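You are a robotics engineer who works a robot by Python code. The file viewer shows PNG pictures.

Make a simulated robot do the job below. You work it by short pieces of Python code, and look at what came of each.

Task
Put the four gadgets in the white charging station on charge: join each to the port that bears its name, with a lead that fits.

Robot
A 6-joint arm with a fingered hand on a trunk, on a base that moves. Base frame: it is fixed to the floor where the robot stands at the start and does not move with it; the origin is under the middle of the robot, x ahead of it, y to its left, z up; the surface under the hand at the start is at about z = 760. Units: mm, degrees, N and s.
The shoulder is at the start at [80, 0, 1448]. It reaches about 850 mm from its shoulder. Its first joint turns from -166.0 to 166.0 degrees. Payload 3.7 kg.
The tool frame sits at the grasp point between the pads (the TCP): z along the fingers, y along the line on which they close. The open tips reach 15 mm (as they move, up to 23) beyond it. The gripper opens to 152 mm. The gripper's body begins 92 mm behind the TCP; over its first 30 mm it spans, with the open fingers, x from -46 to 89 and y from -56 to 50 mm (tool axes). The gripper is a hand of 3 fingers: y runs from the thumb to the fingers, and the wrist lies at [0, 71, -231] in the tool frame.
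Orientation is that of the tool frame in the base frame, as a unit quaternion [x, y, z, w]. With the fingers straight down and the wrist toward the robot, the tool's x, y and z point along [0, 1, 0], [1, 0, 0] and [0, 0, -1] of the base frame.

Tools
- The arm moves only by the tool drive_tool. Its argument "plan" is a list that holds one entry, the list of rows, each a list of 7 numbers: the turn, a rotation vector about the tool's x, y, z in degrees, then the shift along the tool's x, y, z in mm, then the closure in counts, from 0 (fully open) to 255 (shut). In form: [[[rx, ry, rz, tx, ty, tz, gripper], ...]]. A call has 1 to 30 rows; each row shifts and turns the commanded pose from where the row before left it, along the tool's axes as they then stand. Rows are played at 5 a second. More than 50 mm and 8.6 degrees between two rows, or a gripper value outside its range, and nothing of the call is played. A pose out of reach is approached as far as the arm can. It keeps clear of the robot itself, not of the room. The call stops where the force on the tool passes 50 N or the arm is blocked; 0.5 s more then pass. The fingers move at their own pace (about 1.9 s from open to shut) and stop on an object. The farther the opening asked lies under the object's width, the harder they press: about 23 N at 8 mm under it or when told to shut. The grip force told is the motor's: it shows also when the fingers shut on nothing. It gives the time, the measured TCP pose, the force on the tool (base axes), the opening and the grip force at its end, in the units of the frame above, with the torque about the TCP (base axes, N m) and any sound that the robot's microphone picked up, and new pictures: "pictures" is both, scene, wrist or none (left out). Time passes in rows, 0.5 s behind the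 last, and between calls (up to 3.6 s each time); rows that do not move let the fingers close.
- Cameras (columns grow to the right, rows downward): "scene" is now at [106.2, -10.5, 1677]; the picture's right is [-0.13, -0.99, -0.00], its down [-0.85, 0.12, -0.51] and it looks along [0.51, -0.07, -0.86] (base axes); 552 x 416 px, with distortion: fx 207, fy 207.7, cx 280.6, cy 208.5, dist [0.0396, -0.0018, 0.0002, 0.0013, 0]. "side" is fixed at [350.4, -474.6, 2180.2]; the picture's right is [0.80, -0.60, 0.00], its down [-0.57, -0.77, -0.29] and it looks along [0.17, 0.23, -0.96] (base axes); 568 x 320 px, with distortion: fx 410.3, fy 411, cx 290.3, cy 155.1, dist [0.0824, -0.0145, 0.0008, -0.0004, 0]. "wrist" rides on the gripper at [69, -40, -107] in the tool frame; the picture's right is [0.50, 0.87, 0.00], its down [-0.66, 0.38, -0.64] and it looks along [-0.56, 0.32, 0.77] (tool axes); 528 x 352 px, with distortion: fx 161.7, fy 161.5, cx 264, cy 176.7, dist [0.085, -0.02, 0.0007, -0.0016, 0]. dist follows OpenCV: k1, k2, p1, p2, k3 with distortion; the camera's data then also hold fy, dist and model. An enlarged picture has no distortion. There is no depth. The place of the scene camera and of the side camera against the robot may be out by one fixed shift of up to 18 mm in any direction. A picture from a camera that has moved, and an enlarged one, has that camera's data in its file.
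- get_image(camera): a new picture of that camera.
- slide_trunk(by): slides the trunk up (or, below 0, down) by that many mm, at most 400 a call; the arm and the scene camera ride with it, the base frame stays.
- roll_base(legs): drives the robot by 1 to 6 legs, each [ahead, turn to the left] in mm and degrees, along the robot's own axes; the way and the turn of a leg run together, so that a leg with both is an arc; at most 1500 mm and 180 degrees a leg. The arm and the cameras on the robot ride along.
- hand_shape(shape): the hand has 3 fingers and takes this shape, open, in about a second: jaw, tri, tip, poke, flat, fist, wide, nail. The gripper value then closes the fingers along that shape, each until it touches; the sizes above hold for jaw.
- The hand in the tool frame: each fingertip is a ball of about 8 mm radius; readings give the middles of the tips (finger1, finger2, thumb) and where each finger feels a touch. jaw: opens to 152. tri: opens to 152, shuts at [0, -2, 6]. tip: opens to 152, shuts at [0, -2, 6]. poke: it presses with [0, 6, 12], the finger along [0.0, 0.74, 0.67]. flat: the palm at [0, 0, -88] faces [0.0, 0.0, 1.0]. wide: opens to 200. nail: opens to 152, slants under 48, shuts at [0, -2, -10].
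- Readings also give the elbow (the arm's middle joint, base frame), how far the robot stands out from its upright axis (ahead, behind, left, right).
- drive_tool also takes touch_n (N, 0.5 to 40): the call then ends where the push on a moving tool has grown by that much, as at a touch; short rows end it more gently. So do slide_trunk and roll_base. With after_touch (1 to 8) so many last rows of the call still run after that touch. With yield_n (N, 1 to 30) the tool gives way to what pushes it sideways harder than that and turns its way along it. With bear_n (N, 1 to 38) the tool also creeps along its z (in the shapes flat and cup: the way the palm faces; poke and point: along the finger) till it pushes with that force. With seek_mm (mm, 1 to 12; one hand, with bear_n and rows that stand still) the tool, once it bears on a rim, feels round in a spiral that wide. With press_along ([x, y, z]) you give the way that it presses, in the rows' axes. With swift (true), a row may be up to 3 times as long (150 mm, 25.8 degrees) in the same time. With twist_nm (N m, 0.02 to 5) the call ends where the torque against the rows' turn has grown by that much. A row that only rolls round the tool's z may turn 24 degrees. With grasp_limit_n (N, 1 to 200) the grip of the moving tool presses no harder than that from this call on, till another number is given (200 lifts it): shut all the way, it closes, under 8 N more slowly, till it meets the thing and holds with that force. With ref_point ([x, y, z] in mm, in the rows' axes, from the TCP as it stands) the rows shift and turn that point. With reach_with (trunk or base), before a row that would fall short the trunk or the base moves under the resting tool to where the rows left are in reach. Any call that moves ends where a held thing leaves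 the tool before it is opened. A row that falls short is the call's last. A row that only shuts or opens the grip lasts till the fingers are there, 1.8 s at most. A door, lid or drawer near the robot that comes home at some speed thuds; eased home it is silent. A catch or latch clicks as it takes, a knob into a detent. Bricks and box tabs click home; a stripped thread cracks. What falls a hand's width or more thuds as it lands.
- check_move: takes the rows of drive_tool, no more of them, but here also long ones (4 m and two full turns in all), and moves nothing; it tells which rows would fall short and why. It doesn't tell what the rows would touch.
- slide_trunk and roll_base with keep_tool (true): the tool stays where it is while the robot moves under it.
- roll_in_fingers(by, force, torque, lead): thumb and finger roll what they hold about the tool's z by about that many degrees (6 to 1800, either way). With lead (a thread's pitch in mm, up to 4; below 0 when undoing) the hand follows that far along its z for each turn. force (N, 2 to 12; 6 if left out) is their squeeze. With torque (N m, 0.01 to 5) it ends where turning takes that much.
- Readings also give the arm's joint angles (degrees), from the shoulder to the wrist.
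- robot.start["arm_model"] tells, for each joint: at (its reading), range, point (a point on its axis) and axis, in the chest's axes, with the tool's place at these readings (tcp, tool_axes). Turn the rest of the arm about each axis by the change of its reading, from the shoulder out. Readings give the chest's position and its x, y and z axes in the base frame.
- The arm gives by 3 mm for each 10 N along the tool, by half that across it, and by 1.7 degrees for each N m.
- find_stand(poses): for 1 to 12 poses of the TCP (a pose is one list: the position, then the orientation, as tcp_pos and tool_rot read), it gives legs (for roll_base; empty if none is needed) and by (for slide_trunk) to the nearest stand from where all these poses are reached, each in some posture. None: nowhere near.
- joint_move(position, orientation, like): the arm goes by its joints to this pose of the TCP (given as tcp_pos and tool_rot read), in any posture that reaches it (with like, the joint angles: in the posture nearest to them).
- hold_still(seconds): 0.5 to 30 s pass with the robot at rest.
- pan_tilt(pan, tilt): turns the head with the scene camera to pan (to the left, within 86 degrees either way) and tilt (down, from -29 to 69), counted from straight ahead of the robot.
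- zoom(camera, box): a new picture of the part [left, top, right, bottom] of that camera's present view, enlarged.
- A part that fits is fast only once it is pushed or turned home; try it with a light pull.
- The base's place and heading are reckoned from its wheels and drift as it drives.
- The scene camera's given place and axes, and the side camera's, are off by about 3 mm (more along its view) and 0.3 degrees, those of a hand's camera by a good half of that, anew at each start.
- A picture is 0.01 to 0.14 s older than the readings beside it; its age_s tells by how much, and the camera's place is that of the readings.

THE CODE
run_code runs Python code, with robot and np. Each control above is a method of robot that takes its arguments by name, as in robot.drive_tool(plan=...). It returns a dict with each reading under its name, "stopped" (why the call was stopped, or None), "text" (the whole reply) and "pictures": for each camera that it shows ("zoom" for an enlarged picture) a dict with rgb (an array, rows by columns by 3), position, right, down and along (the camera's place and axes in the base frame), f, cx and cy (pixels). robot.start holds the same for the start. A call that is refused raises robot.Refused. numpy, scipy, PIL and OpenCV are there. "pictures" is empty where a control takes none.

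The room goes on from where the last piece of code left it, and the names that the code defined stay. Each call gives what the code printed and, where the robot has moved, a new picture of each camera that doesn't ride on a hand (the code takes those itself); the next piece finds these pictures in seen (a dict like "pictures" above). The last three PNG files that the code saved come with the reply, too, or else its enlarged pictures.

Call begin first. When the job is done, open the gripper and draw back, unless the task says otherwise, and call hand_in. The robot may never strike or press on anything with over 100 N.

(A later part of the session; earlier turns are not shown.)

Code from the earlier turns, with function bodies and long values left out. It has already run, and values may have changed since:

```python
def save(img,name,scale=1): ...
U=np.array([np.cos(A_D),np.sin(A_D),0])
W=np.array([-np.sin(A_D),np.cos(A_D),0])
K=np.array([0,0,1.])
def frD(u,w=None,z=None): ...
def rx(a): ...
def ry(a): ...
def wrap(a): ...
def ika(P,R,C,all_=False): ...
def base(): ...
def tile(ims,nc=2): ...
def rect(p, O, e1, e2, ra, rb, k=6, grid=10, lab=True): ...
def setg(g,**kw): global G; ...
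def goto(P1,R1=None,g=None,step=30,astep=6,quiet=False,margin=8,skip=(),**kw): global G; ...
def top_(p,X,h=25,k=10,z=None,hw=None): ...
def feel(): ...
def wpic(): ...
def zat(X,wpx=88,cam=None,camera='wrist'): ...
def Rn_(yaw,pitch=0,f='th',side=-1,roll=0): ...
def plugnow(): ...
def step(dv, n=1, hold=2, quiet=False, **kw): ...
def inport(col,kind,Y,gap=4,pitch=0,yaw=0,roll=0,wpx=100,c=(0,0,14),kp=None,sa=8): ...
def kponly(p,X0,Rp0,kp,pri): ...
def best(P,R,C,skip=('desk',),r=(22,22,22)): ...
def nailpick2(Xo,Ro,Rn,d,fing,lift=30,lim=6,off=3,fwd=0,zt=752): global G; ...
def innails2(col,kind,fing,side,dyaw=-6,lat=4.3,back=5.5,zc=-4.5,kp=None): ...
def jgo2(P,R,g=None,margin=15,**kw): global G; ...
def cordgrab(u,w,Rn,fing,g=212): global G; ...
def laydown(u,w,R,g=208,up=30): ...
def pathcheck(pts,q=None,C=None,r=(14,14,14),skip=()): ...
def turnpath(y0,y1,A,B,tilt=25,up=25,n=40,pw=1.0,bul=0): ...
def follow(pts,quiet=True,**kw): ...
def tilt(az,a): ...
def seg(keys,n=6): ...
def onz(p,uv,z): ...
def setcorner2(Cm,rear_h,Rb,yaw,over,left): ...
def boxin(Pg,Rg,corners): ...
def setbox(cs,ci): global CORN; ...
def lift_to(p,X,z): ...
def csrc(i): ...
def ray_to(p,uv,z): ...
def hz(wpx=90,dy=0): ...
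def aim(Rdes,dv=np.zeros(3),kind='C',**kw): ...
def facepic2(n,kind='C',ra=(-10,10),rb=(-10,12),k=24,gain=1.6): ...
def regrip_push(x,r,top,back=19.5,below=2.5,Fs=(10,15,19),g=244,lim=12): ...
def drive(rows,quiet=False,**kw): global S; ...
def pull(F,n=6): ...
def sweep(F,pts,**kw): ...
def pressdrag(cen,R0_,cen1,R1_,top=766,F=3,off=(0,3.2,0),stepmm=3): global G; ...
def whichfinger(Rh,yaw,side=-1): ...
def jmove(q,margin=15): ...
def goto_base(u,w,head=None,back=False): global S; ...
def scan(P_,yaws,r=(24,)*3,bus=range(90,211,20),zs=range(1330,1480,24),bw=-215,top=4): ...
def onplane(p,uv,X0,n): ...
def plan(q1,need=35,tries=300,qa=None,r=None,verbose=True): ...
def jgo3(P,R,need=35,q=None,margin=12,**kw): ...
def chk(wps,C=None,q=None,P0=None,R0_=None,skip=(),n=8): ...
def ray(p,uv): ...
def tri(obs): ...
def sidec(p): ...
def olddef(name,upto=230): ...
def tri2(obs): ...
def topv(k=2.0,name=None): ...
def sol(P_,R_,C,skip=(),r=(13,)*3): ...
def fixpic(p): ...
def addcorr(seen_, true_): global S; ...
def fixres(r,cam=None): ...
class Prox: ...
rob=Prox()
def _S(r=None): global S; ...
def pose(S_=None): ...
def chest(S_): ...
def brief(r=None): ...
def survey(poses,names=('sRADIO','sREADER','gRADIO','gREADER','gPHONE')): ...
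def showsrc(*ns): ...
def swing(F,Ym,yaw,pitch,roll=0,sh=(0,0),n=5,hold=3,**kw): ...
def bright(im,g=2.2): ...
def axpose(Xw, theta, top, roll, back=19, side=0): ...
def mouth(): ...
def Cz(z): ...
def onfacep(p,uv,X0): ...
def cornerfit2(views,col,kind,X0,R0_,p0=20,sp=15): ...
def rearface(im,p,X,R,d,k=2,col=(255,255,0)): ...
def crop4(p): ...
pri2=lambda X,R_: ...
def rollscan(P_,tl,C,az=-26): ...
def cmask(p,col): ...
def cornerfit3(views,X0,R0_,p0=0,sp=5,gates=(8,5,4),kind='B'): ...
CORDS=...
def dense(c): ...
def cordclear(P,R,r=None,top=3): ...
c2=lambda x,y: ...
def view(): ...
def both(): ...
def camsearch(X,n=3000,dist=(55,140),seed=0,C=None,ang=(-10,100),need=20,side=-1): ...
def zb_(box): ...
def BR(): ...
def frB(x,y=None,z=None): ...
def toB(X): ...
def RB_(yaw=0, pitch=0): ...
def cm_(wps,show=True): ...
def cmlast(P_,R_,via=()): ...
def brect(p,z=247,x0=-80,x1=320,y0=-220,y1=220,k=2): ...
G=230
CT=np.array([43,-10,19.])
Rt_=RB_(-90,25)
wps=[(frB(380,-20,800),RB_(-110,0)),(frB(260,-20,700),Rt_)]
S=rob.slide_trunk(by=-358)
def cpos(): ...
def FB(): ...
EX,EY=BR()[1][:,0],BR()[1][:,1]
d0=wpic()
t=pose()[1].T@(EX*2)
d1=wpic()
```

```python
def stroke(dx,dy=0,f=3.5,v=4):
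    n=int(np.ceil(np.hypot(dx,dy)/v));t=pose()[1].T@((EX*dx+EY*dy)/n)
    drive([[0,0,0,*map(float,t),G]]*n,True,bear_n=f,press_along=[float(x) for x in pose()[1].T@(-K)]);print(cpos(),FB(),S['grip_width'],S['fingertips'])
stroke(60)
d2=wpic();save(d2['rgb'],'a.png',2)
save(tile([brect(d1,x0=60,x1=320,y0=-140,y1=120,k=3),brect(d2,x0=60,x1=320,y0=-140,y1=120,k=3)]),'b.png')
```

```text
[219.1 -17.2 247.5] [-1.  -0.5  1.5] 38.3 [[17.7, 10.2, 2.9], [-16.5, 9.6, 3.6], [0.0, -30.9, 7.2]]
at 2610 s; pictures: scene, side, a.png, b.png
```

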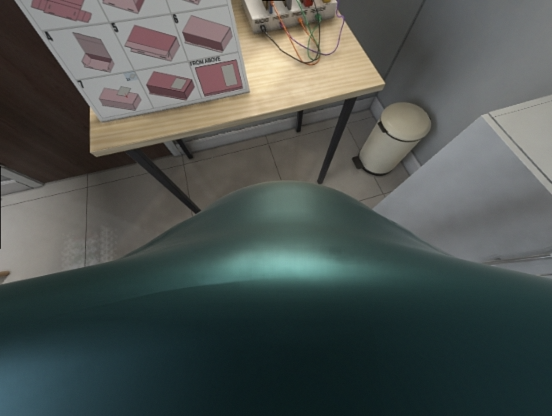

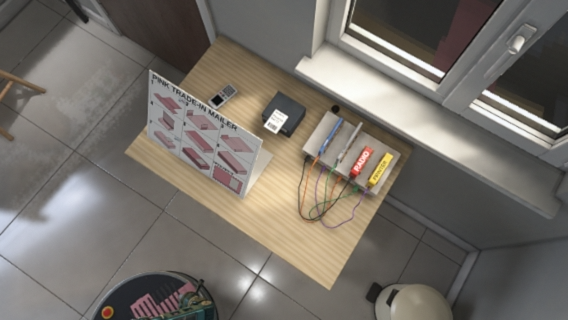

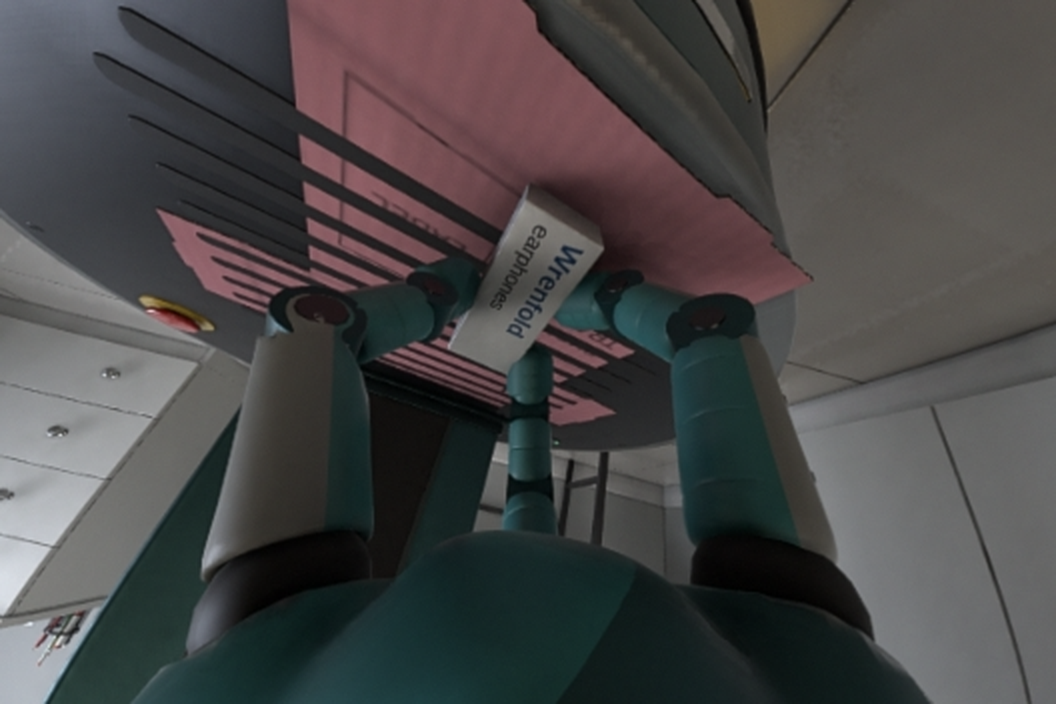

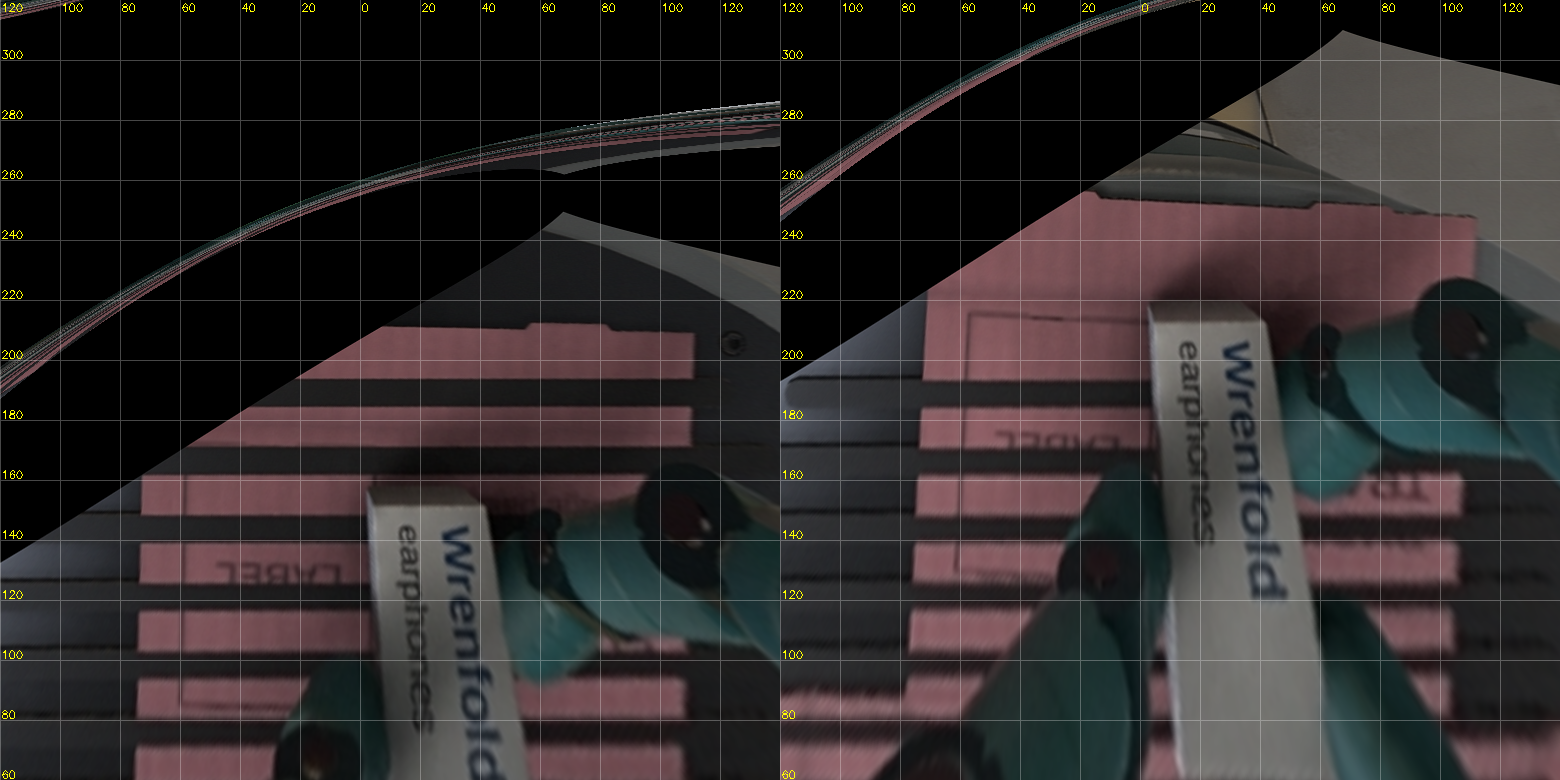

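```python
step(8*K,2,0,True)
def Rpin(psi,phi=0,tl=0):
    # pinch frame: thumb below, fingers pointing to robot, yawed psi; phi = turn about robot -y axis (lifting tongue end; 90 = hanging; 180 = flipped)
    z=np.array([-np.cos(np.radians(psi)),-np.sin(np.radians(psi)),0]);y=np.array([0,0,1.]);x=np.cross(y,z)
    return BR()[1]@ry(-phi)@np.array([x,y,z]).T@rx(tl)
print(BR()[1].T@Rpin(0,90), BR()[1].T@Rpin(0,180))
def iks(P_,R_,cz):
    return [(q.round().astype(int).tolist(),round(m)) for q,m in ika(P_,R_,(frB(0,0,cz),BR()[1])) if abs(q[0])<110]
for psi in (0,15,30,45,60,-15,-30,-45,-60):
    for cz in (660,700,740,780):
        s=iks(frB(303,-20,249),Rpin(psi),cz)
        if s: print(psi,cz,s)
```

```text
[[-0. -1. -0.]
 [-1. -0. -0.]
 [ 0.  0. -1.]] [[-0. -0.  1.]
 [-1. -0.  0.]
 [ 0. -1. -0.]]
30 740 [([-13, 35, 0, 26, -14, -109, 164], 6)]
45 740 [([-20, 26, 0, 42, -21, -114, 155], 1)]
60 780 [([-28, 26, 0, 32, -25, -102, 153], 13)]
-45 740 [([25, 32, 0, 32, 16, -111, -161], 4)]
at 2611 s; pictures: scene, side
```

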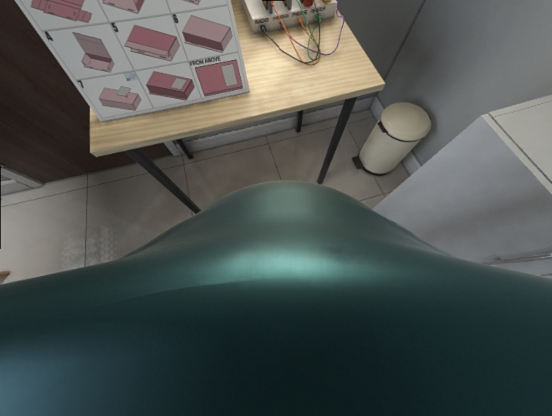

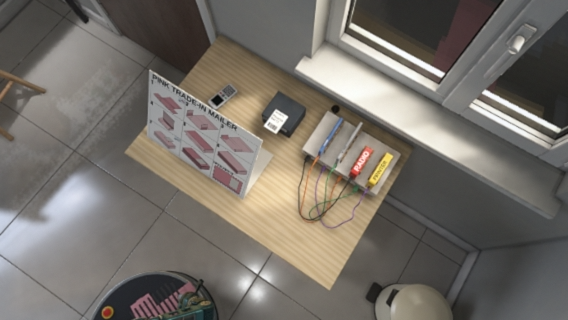

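```python
def pathq(poses,czs,q0=None):
    o=[];q=q0
    for (P_,R_),cz in zip(poses,czs):
        ss=[(a,m) for a,m in ika(P_,R_,(frB(0,0,cz),BR()[1]),True) if abs(a[0])<110 and a[3]>0]
        if not ss: o.append(None);continue
        a,m=max(ss,key=lambda s:s[1]) if q is None else min(ss,key=lambda s:np.abs(wrap(s[0]-q)).sum())
        q=a;o.append((a.round().astype(int).tolist(),round(m)))
    return o
for psi,y in ((60,45),(75,45),(90,45),(-60,-85),(-75,-85),(-90,-85)):
    best=max(((iks(frB(303,y,249),Rpin(psi),cz) or [(None,-99)])[0][1],cz) for cz in range(660,900,20))
    print('psi',psi,best)
    cz=best[1]-20
    poses=[(frB(303+(40 if f>0 else 0)+max(0,f-90)*1.3,y,249),Rpin(psi,f)) for f in range(0,181,30)]
    czs=[cz-(0 if f==0 else 40)-max(0,f-60)*1.2 for f in range(0,181,30)]
    for f,o in zip(range(0,181,30),pathq(poses,czs)): print('    ',f,o)
```

```text
psi 60 (11, 760)
     0 ([-36, 28, 0, 39, -20, -113, 156], 2)
     30 ([-37, 19, 0, 74, -36, -116, 159], -1)
     60 ([-43, 10, 0, 91, -50, -108, 173], -1)
     90 ([-52, 3, 0, 104, -70, -103, -172], 0)
     120 ([-53, 1, 0, 102, -91, -95, -152], 20)
     150 ([-50, 4, 0, 92, -112, -93, -125], 22)
     180 ([-43, 11, 0, 75, -130, -102, -96], 13)
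psi 75 (15, 780)
     0 ([-43, 23, 0, 43, -25, -109, 150], 6)
     30 ([-44, 16, 0, 67, -43, -109, 157], 6)
     60 ([-49, 10, 0, 75, -58, -103, 177], -5)
     90 ([-54, 6, 0, 83, -78, -103, -167], 5)
     120 ([-52, 8, 0, 79, -98, -101, -146], 14)
     150 ([-47, 14, 0, 68, -116, -105, -122], 10)
     180 ([-40, 25, 0, 50, -128, -119, -94], -4)
psi 90 (17, 800)
     0 ([-51, 17, 0, 47, -30, -105, 144], 10)
     30 ([-50, 14, 0, 60, -49, -102, 157], 13)
     60 ([-54, 13, 0, 54, -66, -98, -177], -5)
     90 ([-55, 12, 0, 56, -84, -104, -158], 11)
     120 ([-49, 19, 0, 46, -102, -109, -135], 6)
     150 ([-42, 33, 0, 21, -111, -123, -104], -8)
     180 None
psi -60 (0, 720)
     0 ([40, 29, 0, 46, 18, -122, -157], -7)
     30 ([41, 24, 0, 75, 36, -124, -159], -9)
     60 ([48, 15, 0, 92, 52, -115, -171], 0)
     90 ([56, 9, 0, 104, 73, -109, 178], -6)
     120 ([57, 8, 0, 103, 93, -98, 159], 13)
     150 ([54, 9, 0, 94, 113, -94, 133], 21)
     180 ([47, 16, 0, 78, 132, -101, 104], 14)
psi -75 (3, 740)
     0 ([47, 25, 0, 49, 24, -118, -150], -3)
     30 ([48, 21, 0, 70, 43, -117, -155], -2)
     60 ([53, 15, 0, 78, 59, -110, -173], -1)
     90 ([58, 11, 0, 85, 80, -108, 173], -1)
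     120 ([56, 13, 0, 81, 100, -103, 154], 12)
     150 ([50, 18, 0, 71, 118, -105, 130], 10)
     180 ([44, 28, 0, 54, 131, -117, 103], -2)
psi -90 (15, 780)
     0 ([55, 22, 0, 44, 28, -108, -146], 7)
     30 ([54, 19, 0, 57, 48, -106, -157], 9)
     60 ([57, 18, 0, 51, 64, -102, 177], -5)
     90 ([59, 17, 0, 54, 84, -108, 160], 7)
     120 ([53, 24, 0, 42, 102, -112, 137], 3)
     150 None
     180 None
at 2611 s; pictures: none, as the robot has not moved
```

```python
for tl in (0,10,20):
    for psi in (20,30,40,50):
        b=max(((iks(frB(296,-15,249),Rpin(psi,tl),cz) or [(None,-99)])[0][1],cz,iks(frB(296,-15,249),Rpin(psi,tl),cz)) for cz in range(660,900,10))
        print(tl,psi,b)
def setdown(x,y):
    goto(frB(x,y,256)-Rt_@CT,Rt_,margin=-99,step=15,quiet=True)
    step([0,0,-6.5],4,0,True)
    drive([[0,0,0,0,0,0,G]]*5,True,bear_n=2.5,press_along=[float(x) for x in pose()[1].T@(-K)]);print(cpos(),FB())
setdown(150,-17)
stroke(80)
d3=wpic();save(d3['rgb'],'a.png',2)
save(brect(d3,x0=60,x1=380,y0=-160,y1=140,k=3),'b.png')
```

```text
0 20 (2, 740, [([-8, 38, 0, 18, -9, -105, 170], 2), ([-8, 42, 0, 9, -9, -101, 171], 1)])
0 30 (6, 750, [([-14, 37, 0, 17, -13, -103, 166], 6), ([-14, 41, 0, 9, -13, -99, 167], 5)])
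0 40 (10, 760, [([-19, 33, 0, 23, -17, -104, 162], 10), ([-19, 42, 0, 4, -16, -93, 165], 2)])
0 50 (11, 770, [([-24, 29, 0, 29, -20, -104, 157], 11)])
10 20 (2, 760, [([-9, 27, 0, 45, -10, -111, 170], 2)])
10 30 (5, 770, [([-14, 26, 0, 44, -15, -108, 167], 5)])
10 40 (8, 780, [([-19, 25, 0, 42, -19, -105, 164], 8)])
10 50 (11, 790, [([-25, 23, 0, 42, -23, -103, 161], 11)])
20 20 (1, 780, [([-9, 20, 0, 60, -11, -109, 171], 1)])
20 30 (4, 780, [([-15, 19, 0, 60, -16, -109, 168], 4)])
20 40 (7, 780, [([-20, 17, 0, 61, -21, -108, 165], 7)])
20 50 (9, 790, [([-26, 16, 0, 58, -26, -104, 163], 9)])
[151.4 -18.1 248.5] [-0.9 -0.5  1.7]
[229.  -17.3 246.1] [-1.2  0.6  1.3] 37.9 [[15.1, 8.9, 3.1], [-16.8, 10.0, 4.2], [0.0, -30.9, 7.2]]
at 2620 s; pictures: scene, side, a.png, b.png
```

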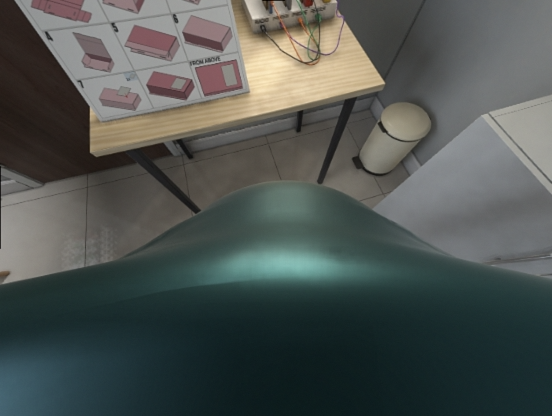

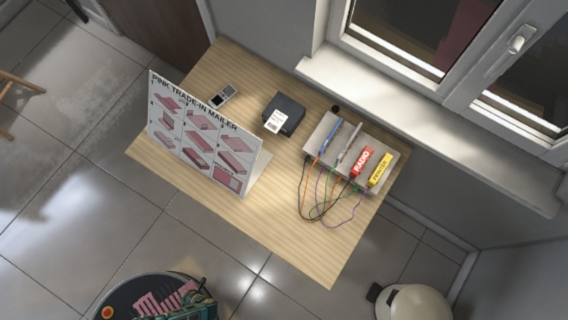

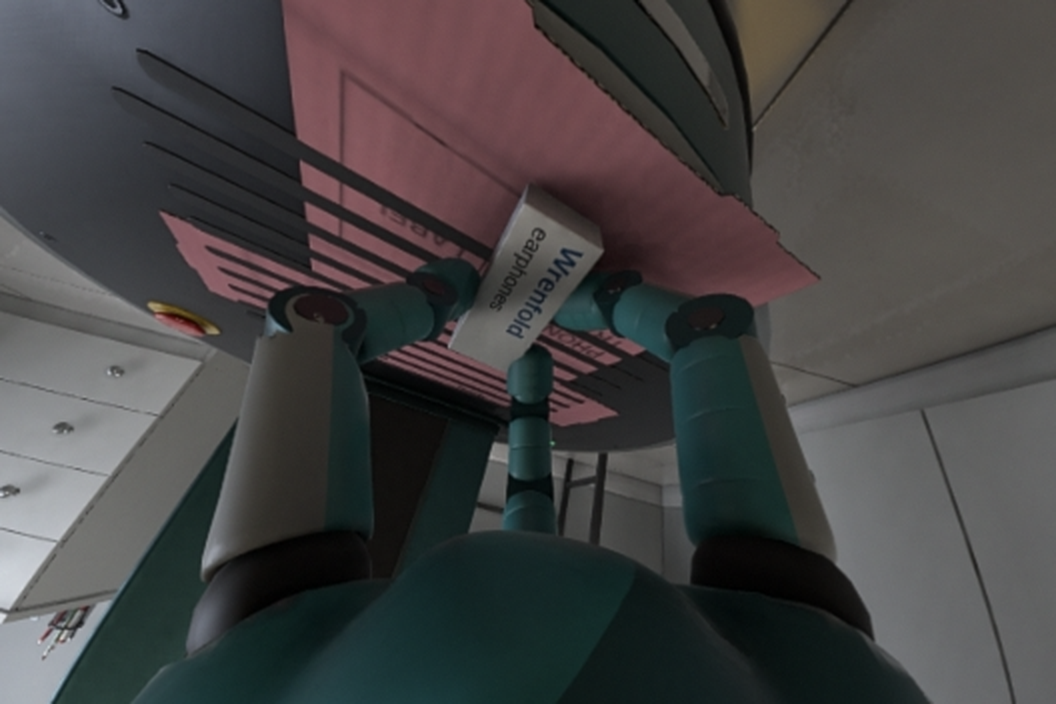

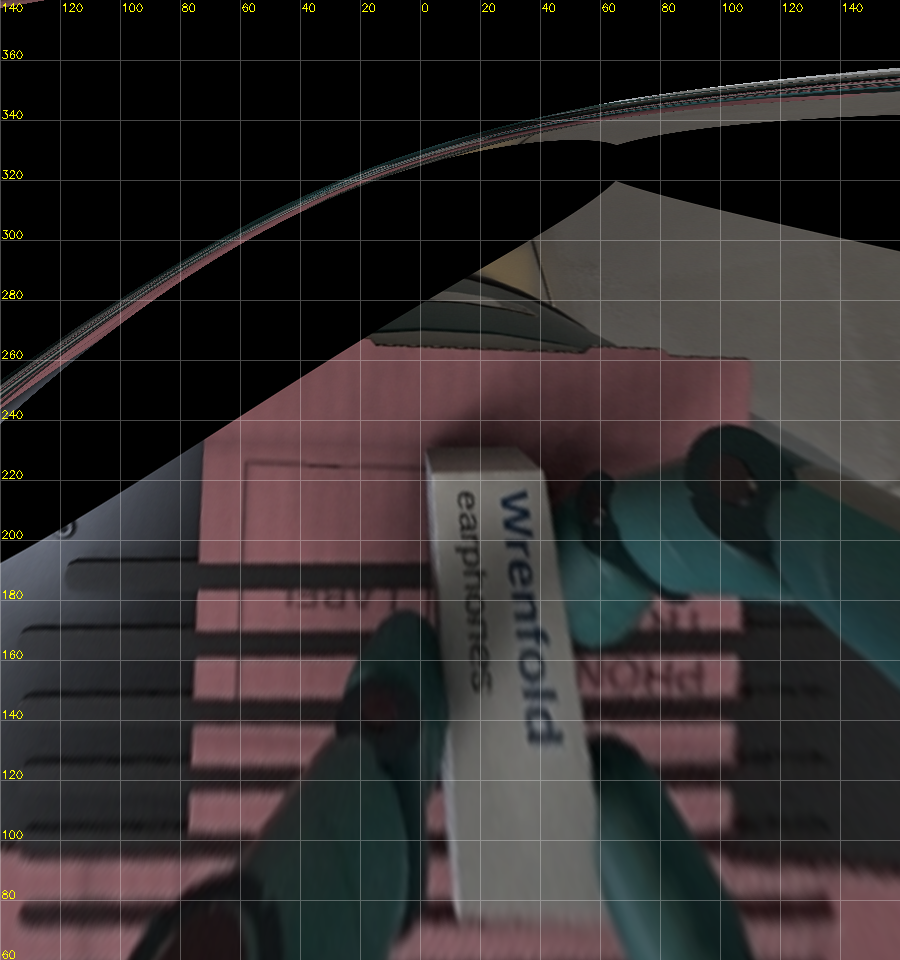

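```python
step(8*K,2,0,True)
setdown(124,-17)
stroke(40,f=3)
d4=wpic()
save(brect(d4,x0=60,x1=380,y0=-160,y1=140,k=3),'b.png');save(d4['rgb'],'a.png',2)
```

```text
[125.9 -17.3 246.6] [ 0.1 -0.3 -0.4]
[166.  -16.9 245.6] [-2.5  0.5  4.9] 38.9 [[16.4, 9.6, 3.3], [-16.6, 10.6, 3.8], [0.2, -31.0, 5.7]]
at 2628 s; pictures: scene, side, b.png, a.png
```

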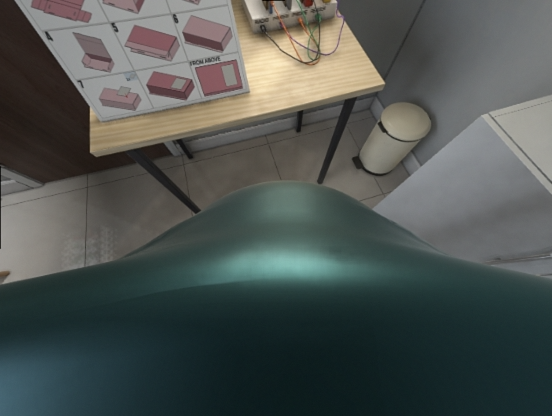

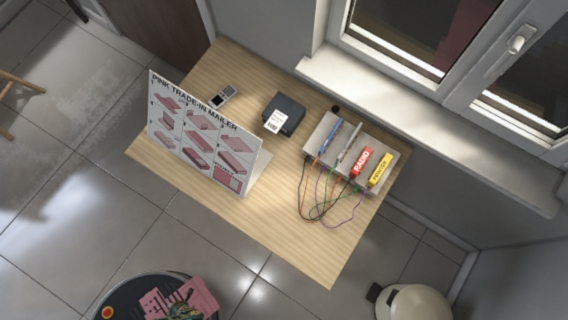

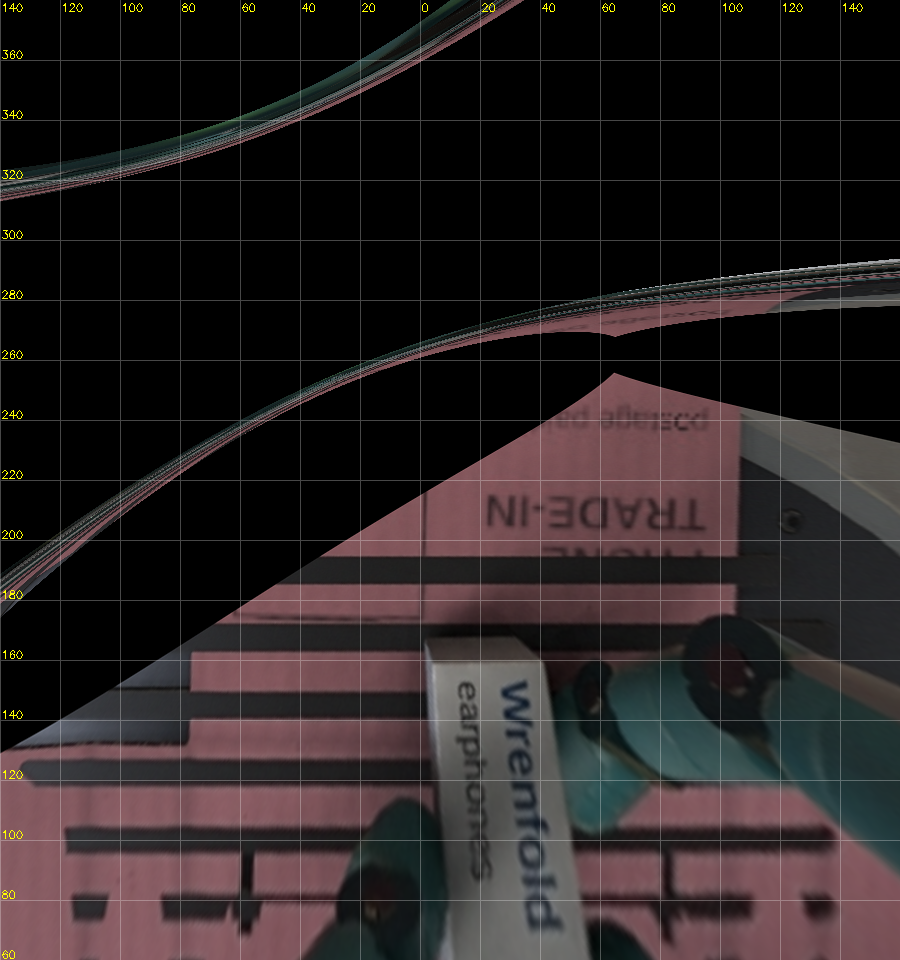

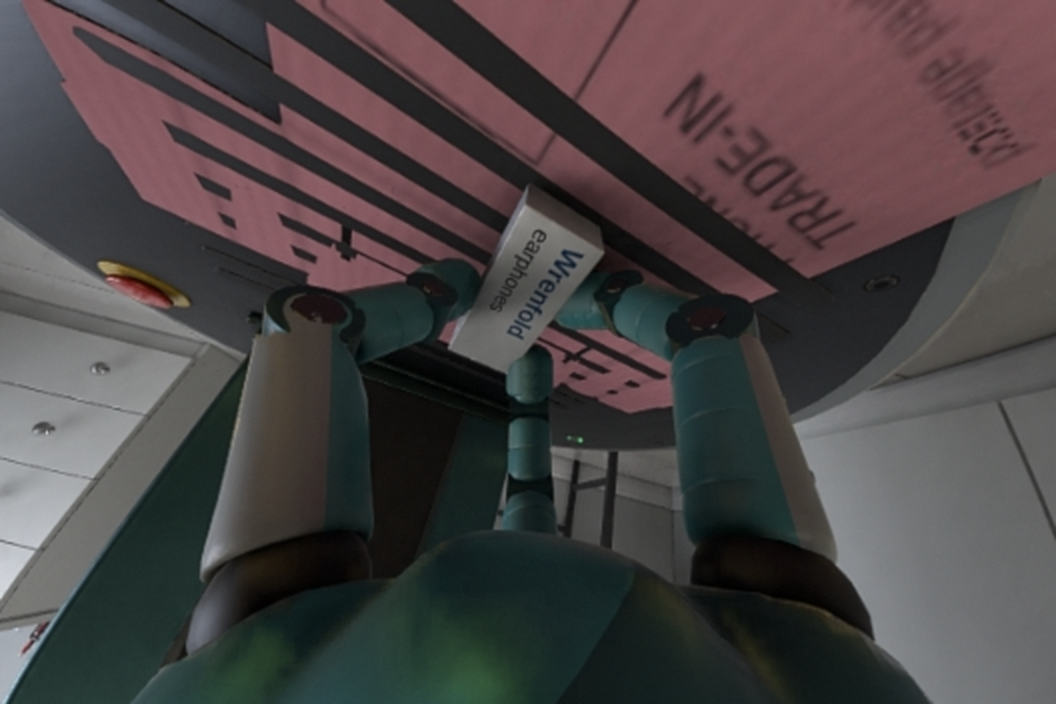

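```python
stroke(44,f=2.5)
step(10*K,3,0,True)
goto(frB(300,-20,345),Rt_,margin=-99,step=15,quiet=True)
goto(frB(400,-20,420),RB_(-115,5),margin=-99,step=20);rob.hold_still(seconds=.5)
d5=wpic()
save(brect(d5,x0=20,x1=380,y0=-200,y1=180,k=2.5),'b.png');save(d5['rgb'],'a.png',2)
```

```text
[210.4 -16.6 246.6] [1.1 0.9 0.4] 39.0 [[16.4, 9.6, 3.3], [-16.6, 10.6, 3.8], [0.2, -31.0, 5.7]]
t2636  | D [  37.7 -314.6  421.7] F [0.1 0.3 0.2] T [-0.01  0.   -0.04] grip 39.1 14.3 q [ 15.   4.   0.  89.  38. -89. 102.]
at 2637 s; pictures: scene, side, b.png, a.png
```

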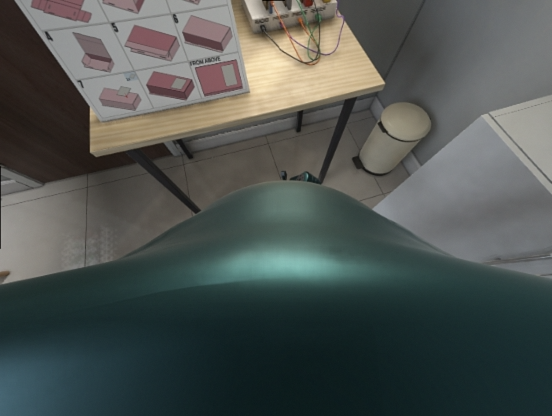

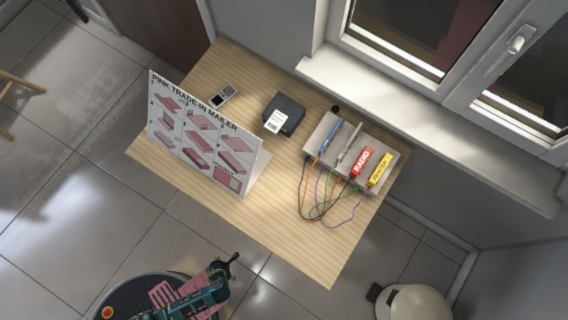

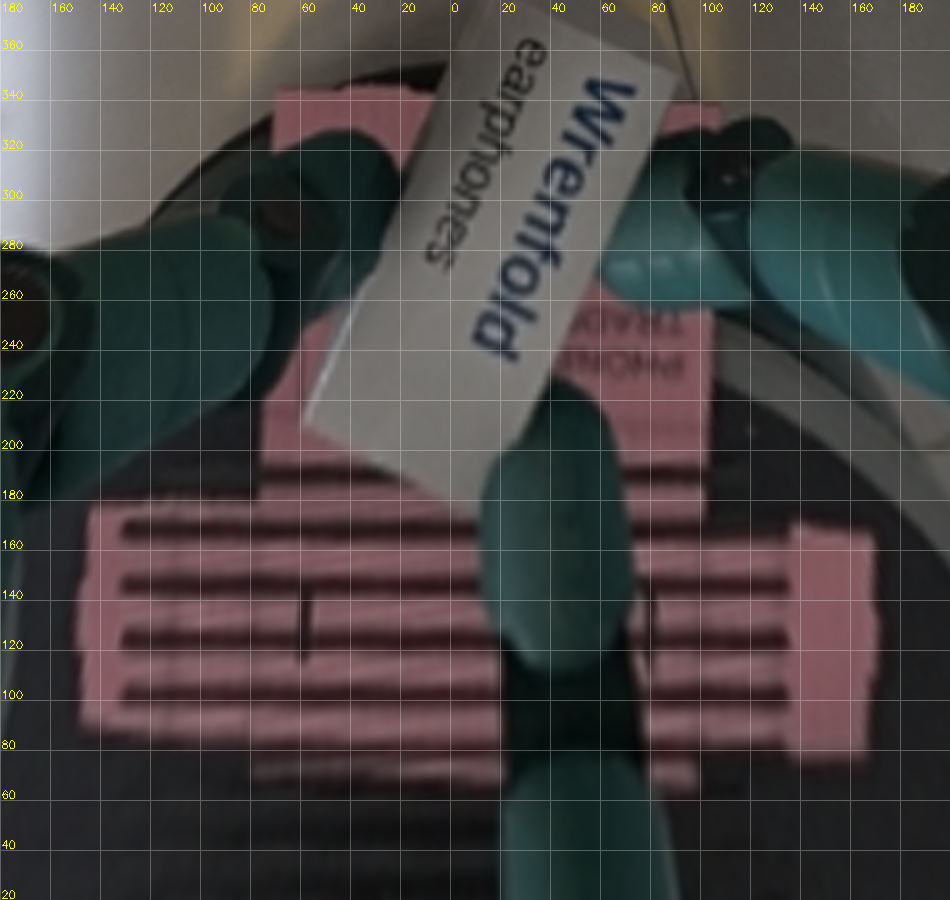

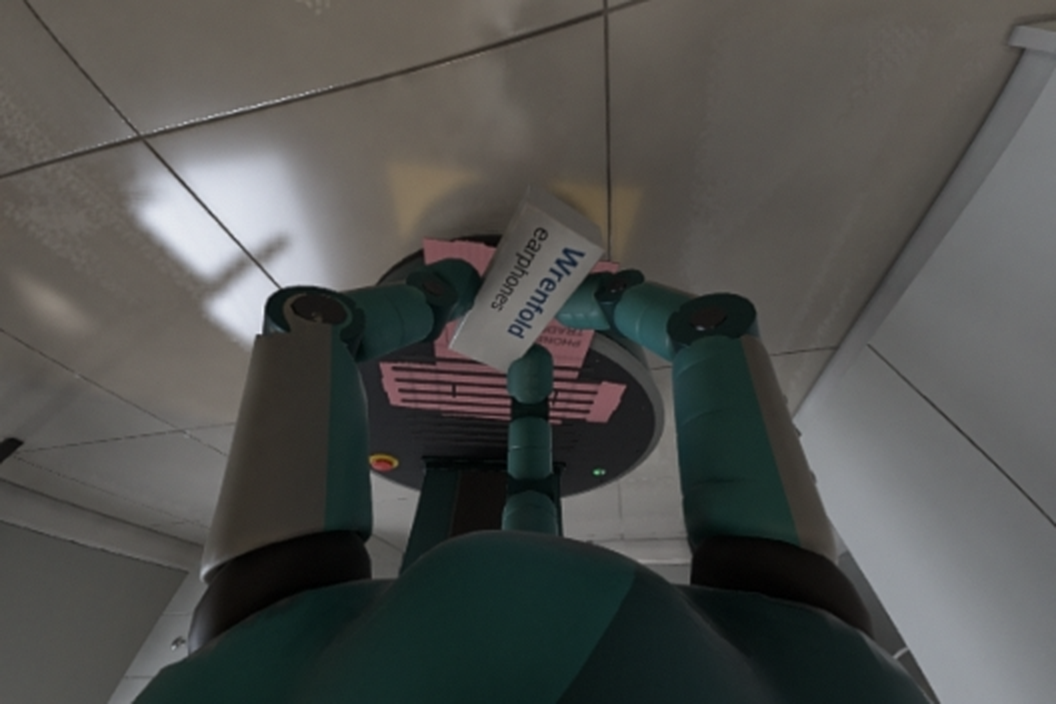

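```python
for psi,tl,x in ((45,5,298),(45,5,292),(45,5,305),(55,5,298),(40,0,298)):
    print(psi,tl,x,cmlast(frB(x,-10,252),Rpin(psi,tl))[:330])
```

```text
45 5 298 row 1 (row 1: the arm is stretched; short by 89.0 mm and 38.0 degrees; the last pose is in reach with the trunk moved by -250.0 mm; with reach_with the robot looks for a place from which the rows are in reach)
45 5 292 row 1 (row 1: the arm is stretched; short by 89.0 mm and 38.0 degrees; the last pose is in reach with the trunk moved by -250.0 mm; with reach_with the robot looks for a place from which the rows are in reach)
45 5 305 row 1 (row 1: the arm is stretched; short by 88.0 mm and 39.0 degrees; the last pose is in reach with the trunk moved by -250.0 mm; with reach_with the robot looks for a place from which the rows are in reach)
55 5 298 row 1 (row 1: the arm is stretched; short by 85.0 mm and 37.0 degrees; the last pose is in reach with the trunk moved by -250.0 mm; with reach_with the robot looks for a place from which the rows are in reach)
40 0 298 row 1 (row 1: the arm is stretched; short by 94.0 mm and 43.0 degrees; no clear posture reaches the last pose from here; with reach_with the robot looks for a place from which the rows are in reach)
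at 2637 s; pictures: scene, side
```

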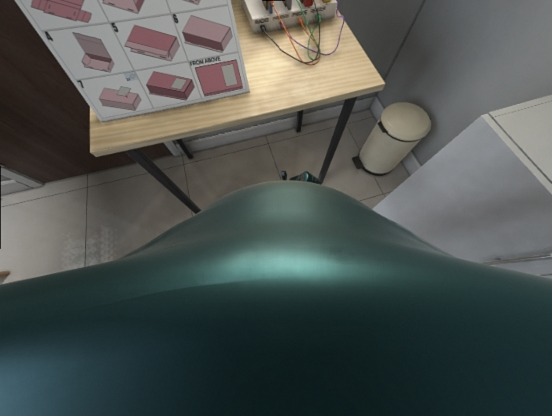

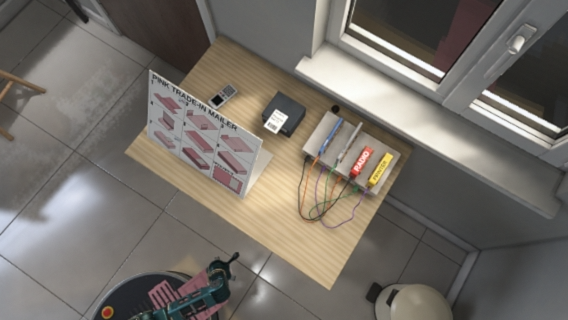

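```python
S=rob.slide_trunk(by=358);base()
goto(frD(58,-357,900),Rn_(110),step=25,margin=30)
S=rob.roll_base(legs=[[303,0]]);print(S['stopped'],S.get('heard'));base();brief()
goto(frD(410,-385,880),Rn_(119),step=15,margin=15);rob.hold_still(seconds=.5)
cam=wpic();save(cam['rgb'],'a.png',2)
save(top_(cam,frD(460,-375,762),90,5,hw=100),'b.png')
print(CORDS['bS'])
```

```text
base D [-341. -193.] head D -14.8 chest [-342. -194. 1372.] out [518.0, 268.0, 304.0, 304.0]
t2643  | D [  56.8 -357.7  899.9] F [ 0.6 -0.4  0.5] T [0.03 0.01 0.01] grip 38.9 14.1 q [ 18.   4.   0. 115.  31. -92. 136.] 
None None
base D [ -48. -271.] head D -14.7 chest [ -51. -272. 1372.] out [528.0, 268.0, 304.0, 304.0]
t2646  | D [ 349.5 -433.1  901.1] F [ 0.4 -0.4 -0.8] T [0.02 0.02 0.02] grip 38.9 13.9 q [ 18.   4.   0. 115.  31. -92. 136.] 
t2647  | D [ 411.2 -385.2  877.9] F [ 0.3 -0.  -0.9] T [-0.02  0.02  0.02] grip 38.5 13.9 q [  7.   9.   0. 103.  30. -85. 134.] 
[(533, -376, 779), (500, -390, 770), (460, -402, 763), (420, -428, 762), (375, -465, 765)]
at 2648 s; pictures: scene, side, a.png, b.png
```

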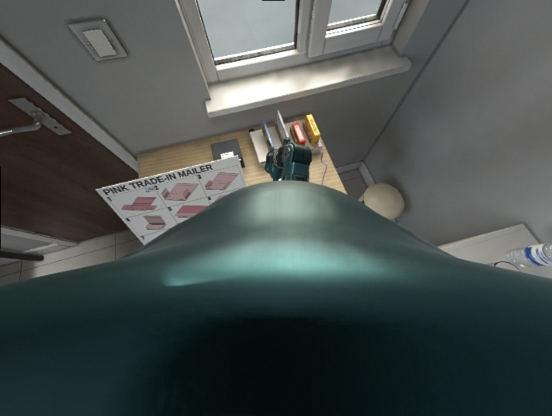

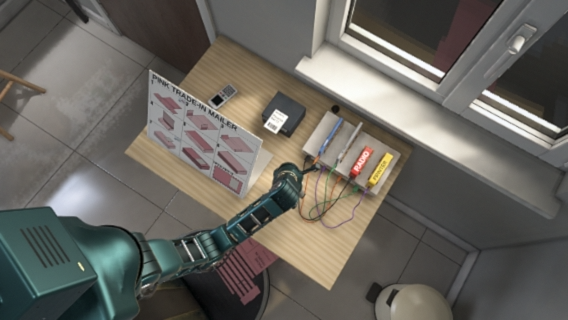

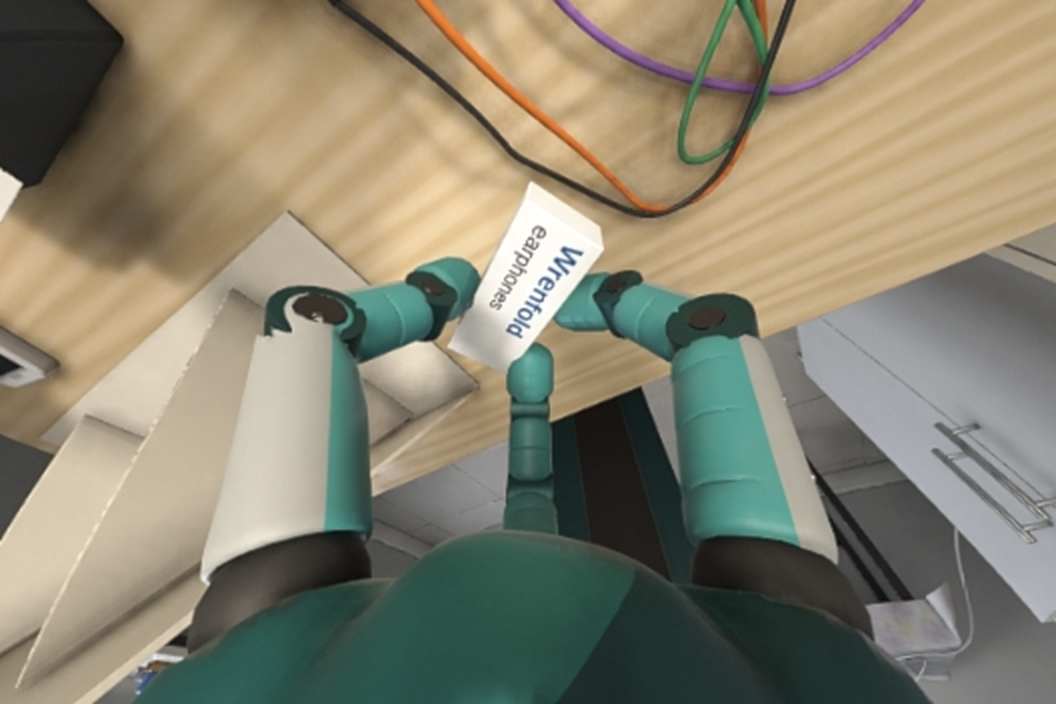

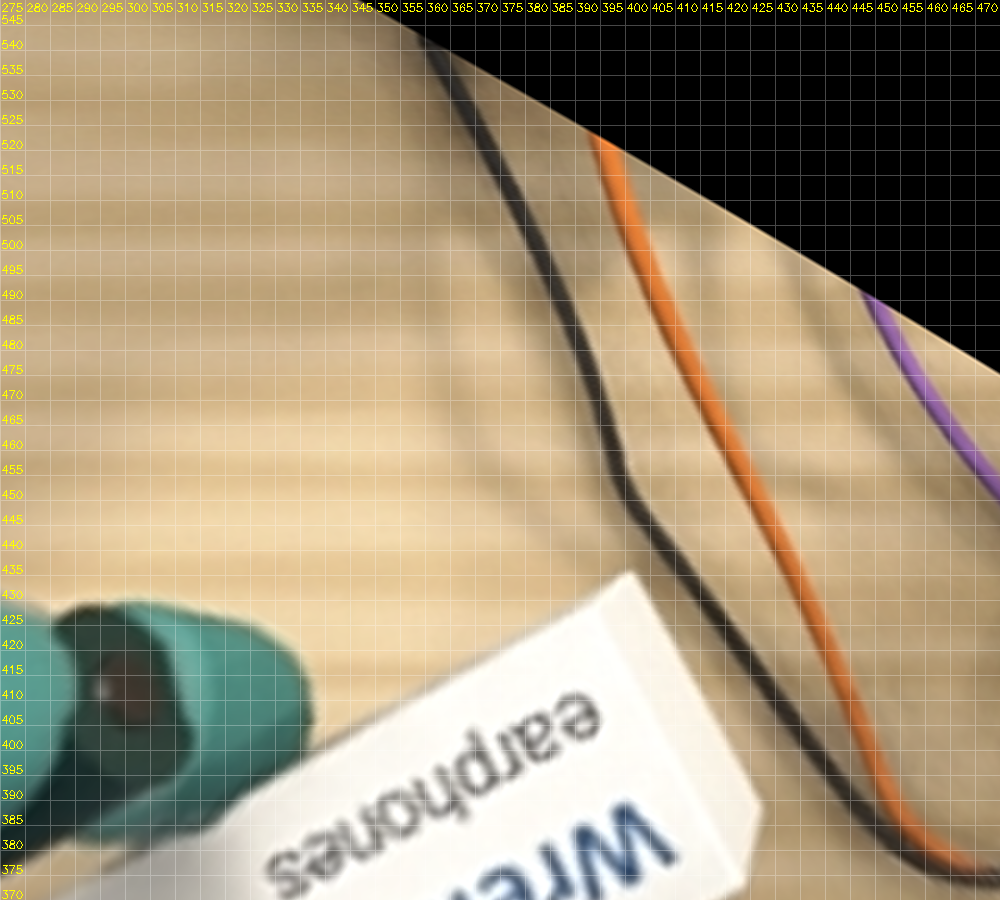

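```python
addcorr([[450,-401]],[[453,-401]])
Rb=Rn_(119.4)
goto(frD(432.5,-356,805),Rb,step=10,margin=10,quiet=True)
goto(frD(432.5,-356,787),Rb,step=4,margin=5,quiet=True)
save(wpic()['rgb'],'b.png',2)
goto(frD(432.5,-356,774),Rb,step=1,margin=-5,touch_n=2)
setg(172,grasp_limit_n=200);drive([[0,0,0,0,0,0,G]]*3,True);feel()
step(14*K,3,0,True);step(40*K-10*U,4,1)
pz=zat(frD(446,-360,775),200)
save(top_(pz,frD(445,-365,779),55,8,hw=65),'a.png')
```

```text
rot 0.00 shift [3. 0. 0.] res [0.]
t2654 STOP: stopped in row 10: the force on the tool changed by as much as was ask | D [ 430.7 -356.3  780.4] F [-0.  -0.1  1. ] T [ 0.02 -0.01 -0.03] grip 39.0 13.9 q [  2.   9.   0.  82.  30. -64. 127.] 
tips [[27.1, 15.9, 5.1], [-28.3, 16.1, 6.1], [0.0, -33.7, 5.8]] touch None
  tipsD [[430.3, -387.8, 775.4], [402.8, -339.7, 774.3], [460.1, -339.8, 774.5]]  touchD []
t2658  | D [ 419.8 -356.   835.3] F [-0.1 -0.7 -0.6] T [-0.02 -0.    0.  ] grip 50.4 0.0 q [  2.   8.   0.  96.  28. -75. 133.]
at 2658 s; pictures: scene, side, b.png, a.png
```

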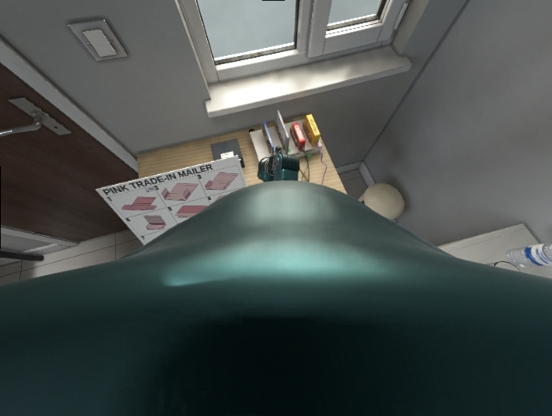

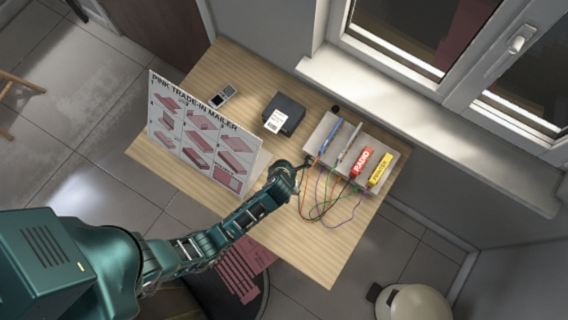

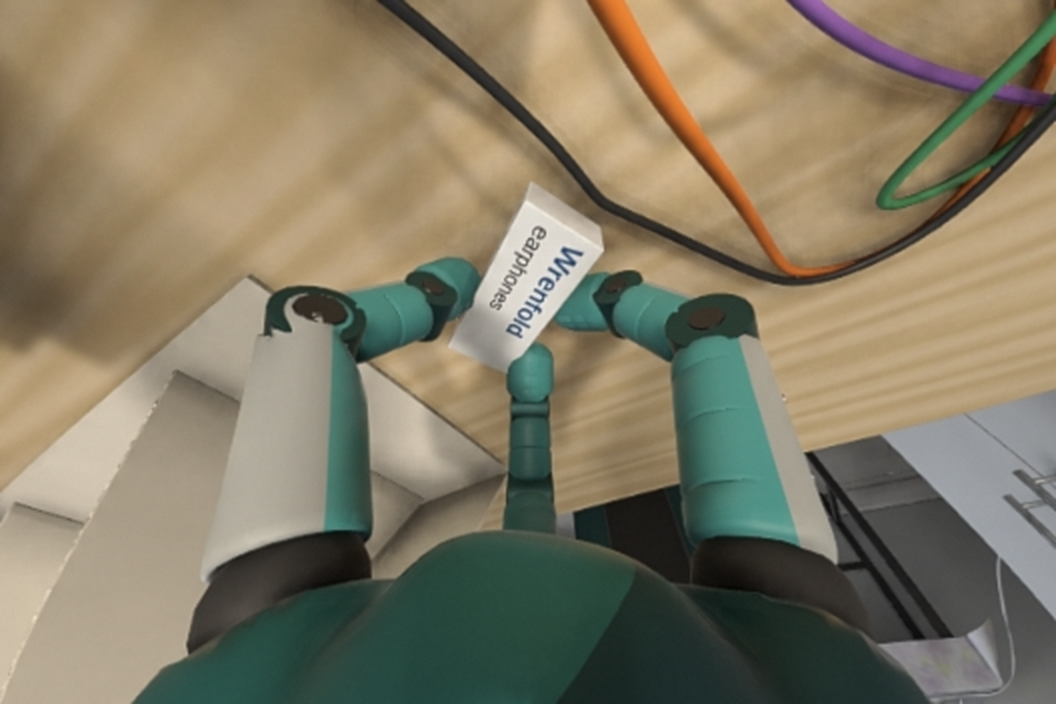

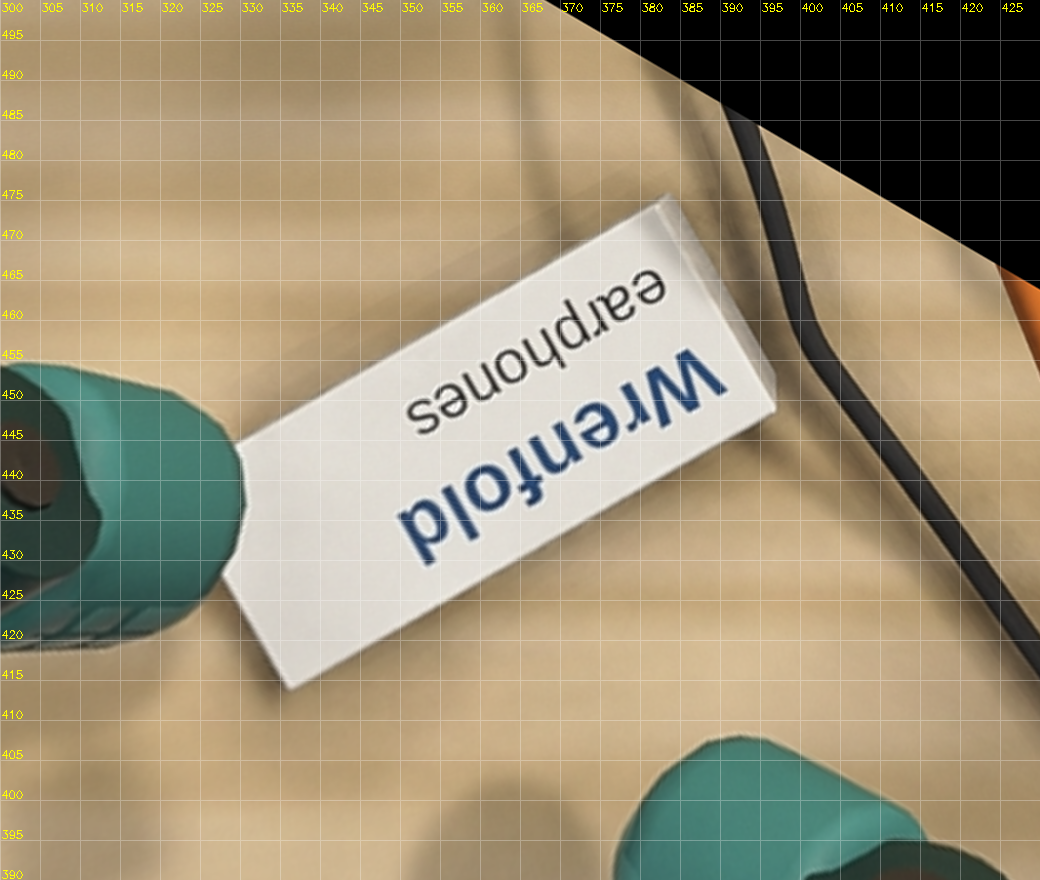

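```python
setbox([[448.5,-397],[414,-336.5],[439.5,-322],[474,-382.5]],0)
goto(frD(350,-440,940),Rn_(110),step=20,quiet=True);rob.hold_still(seconds=.5)
cam=wpic();save(cam['rgb'],'a.png',2)
strip=cam
save(rect(cam,frD(0,0,761),-W,U,(230,690),(180,480),3,20),'b.png')
```

```text
at 2661 s; pictures: scene, side, a.png, b.png
```

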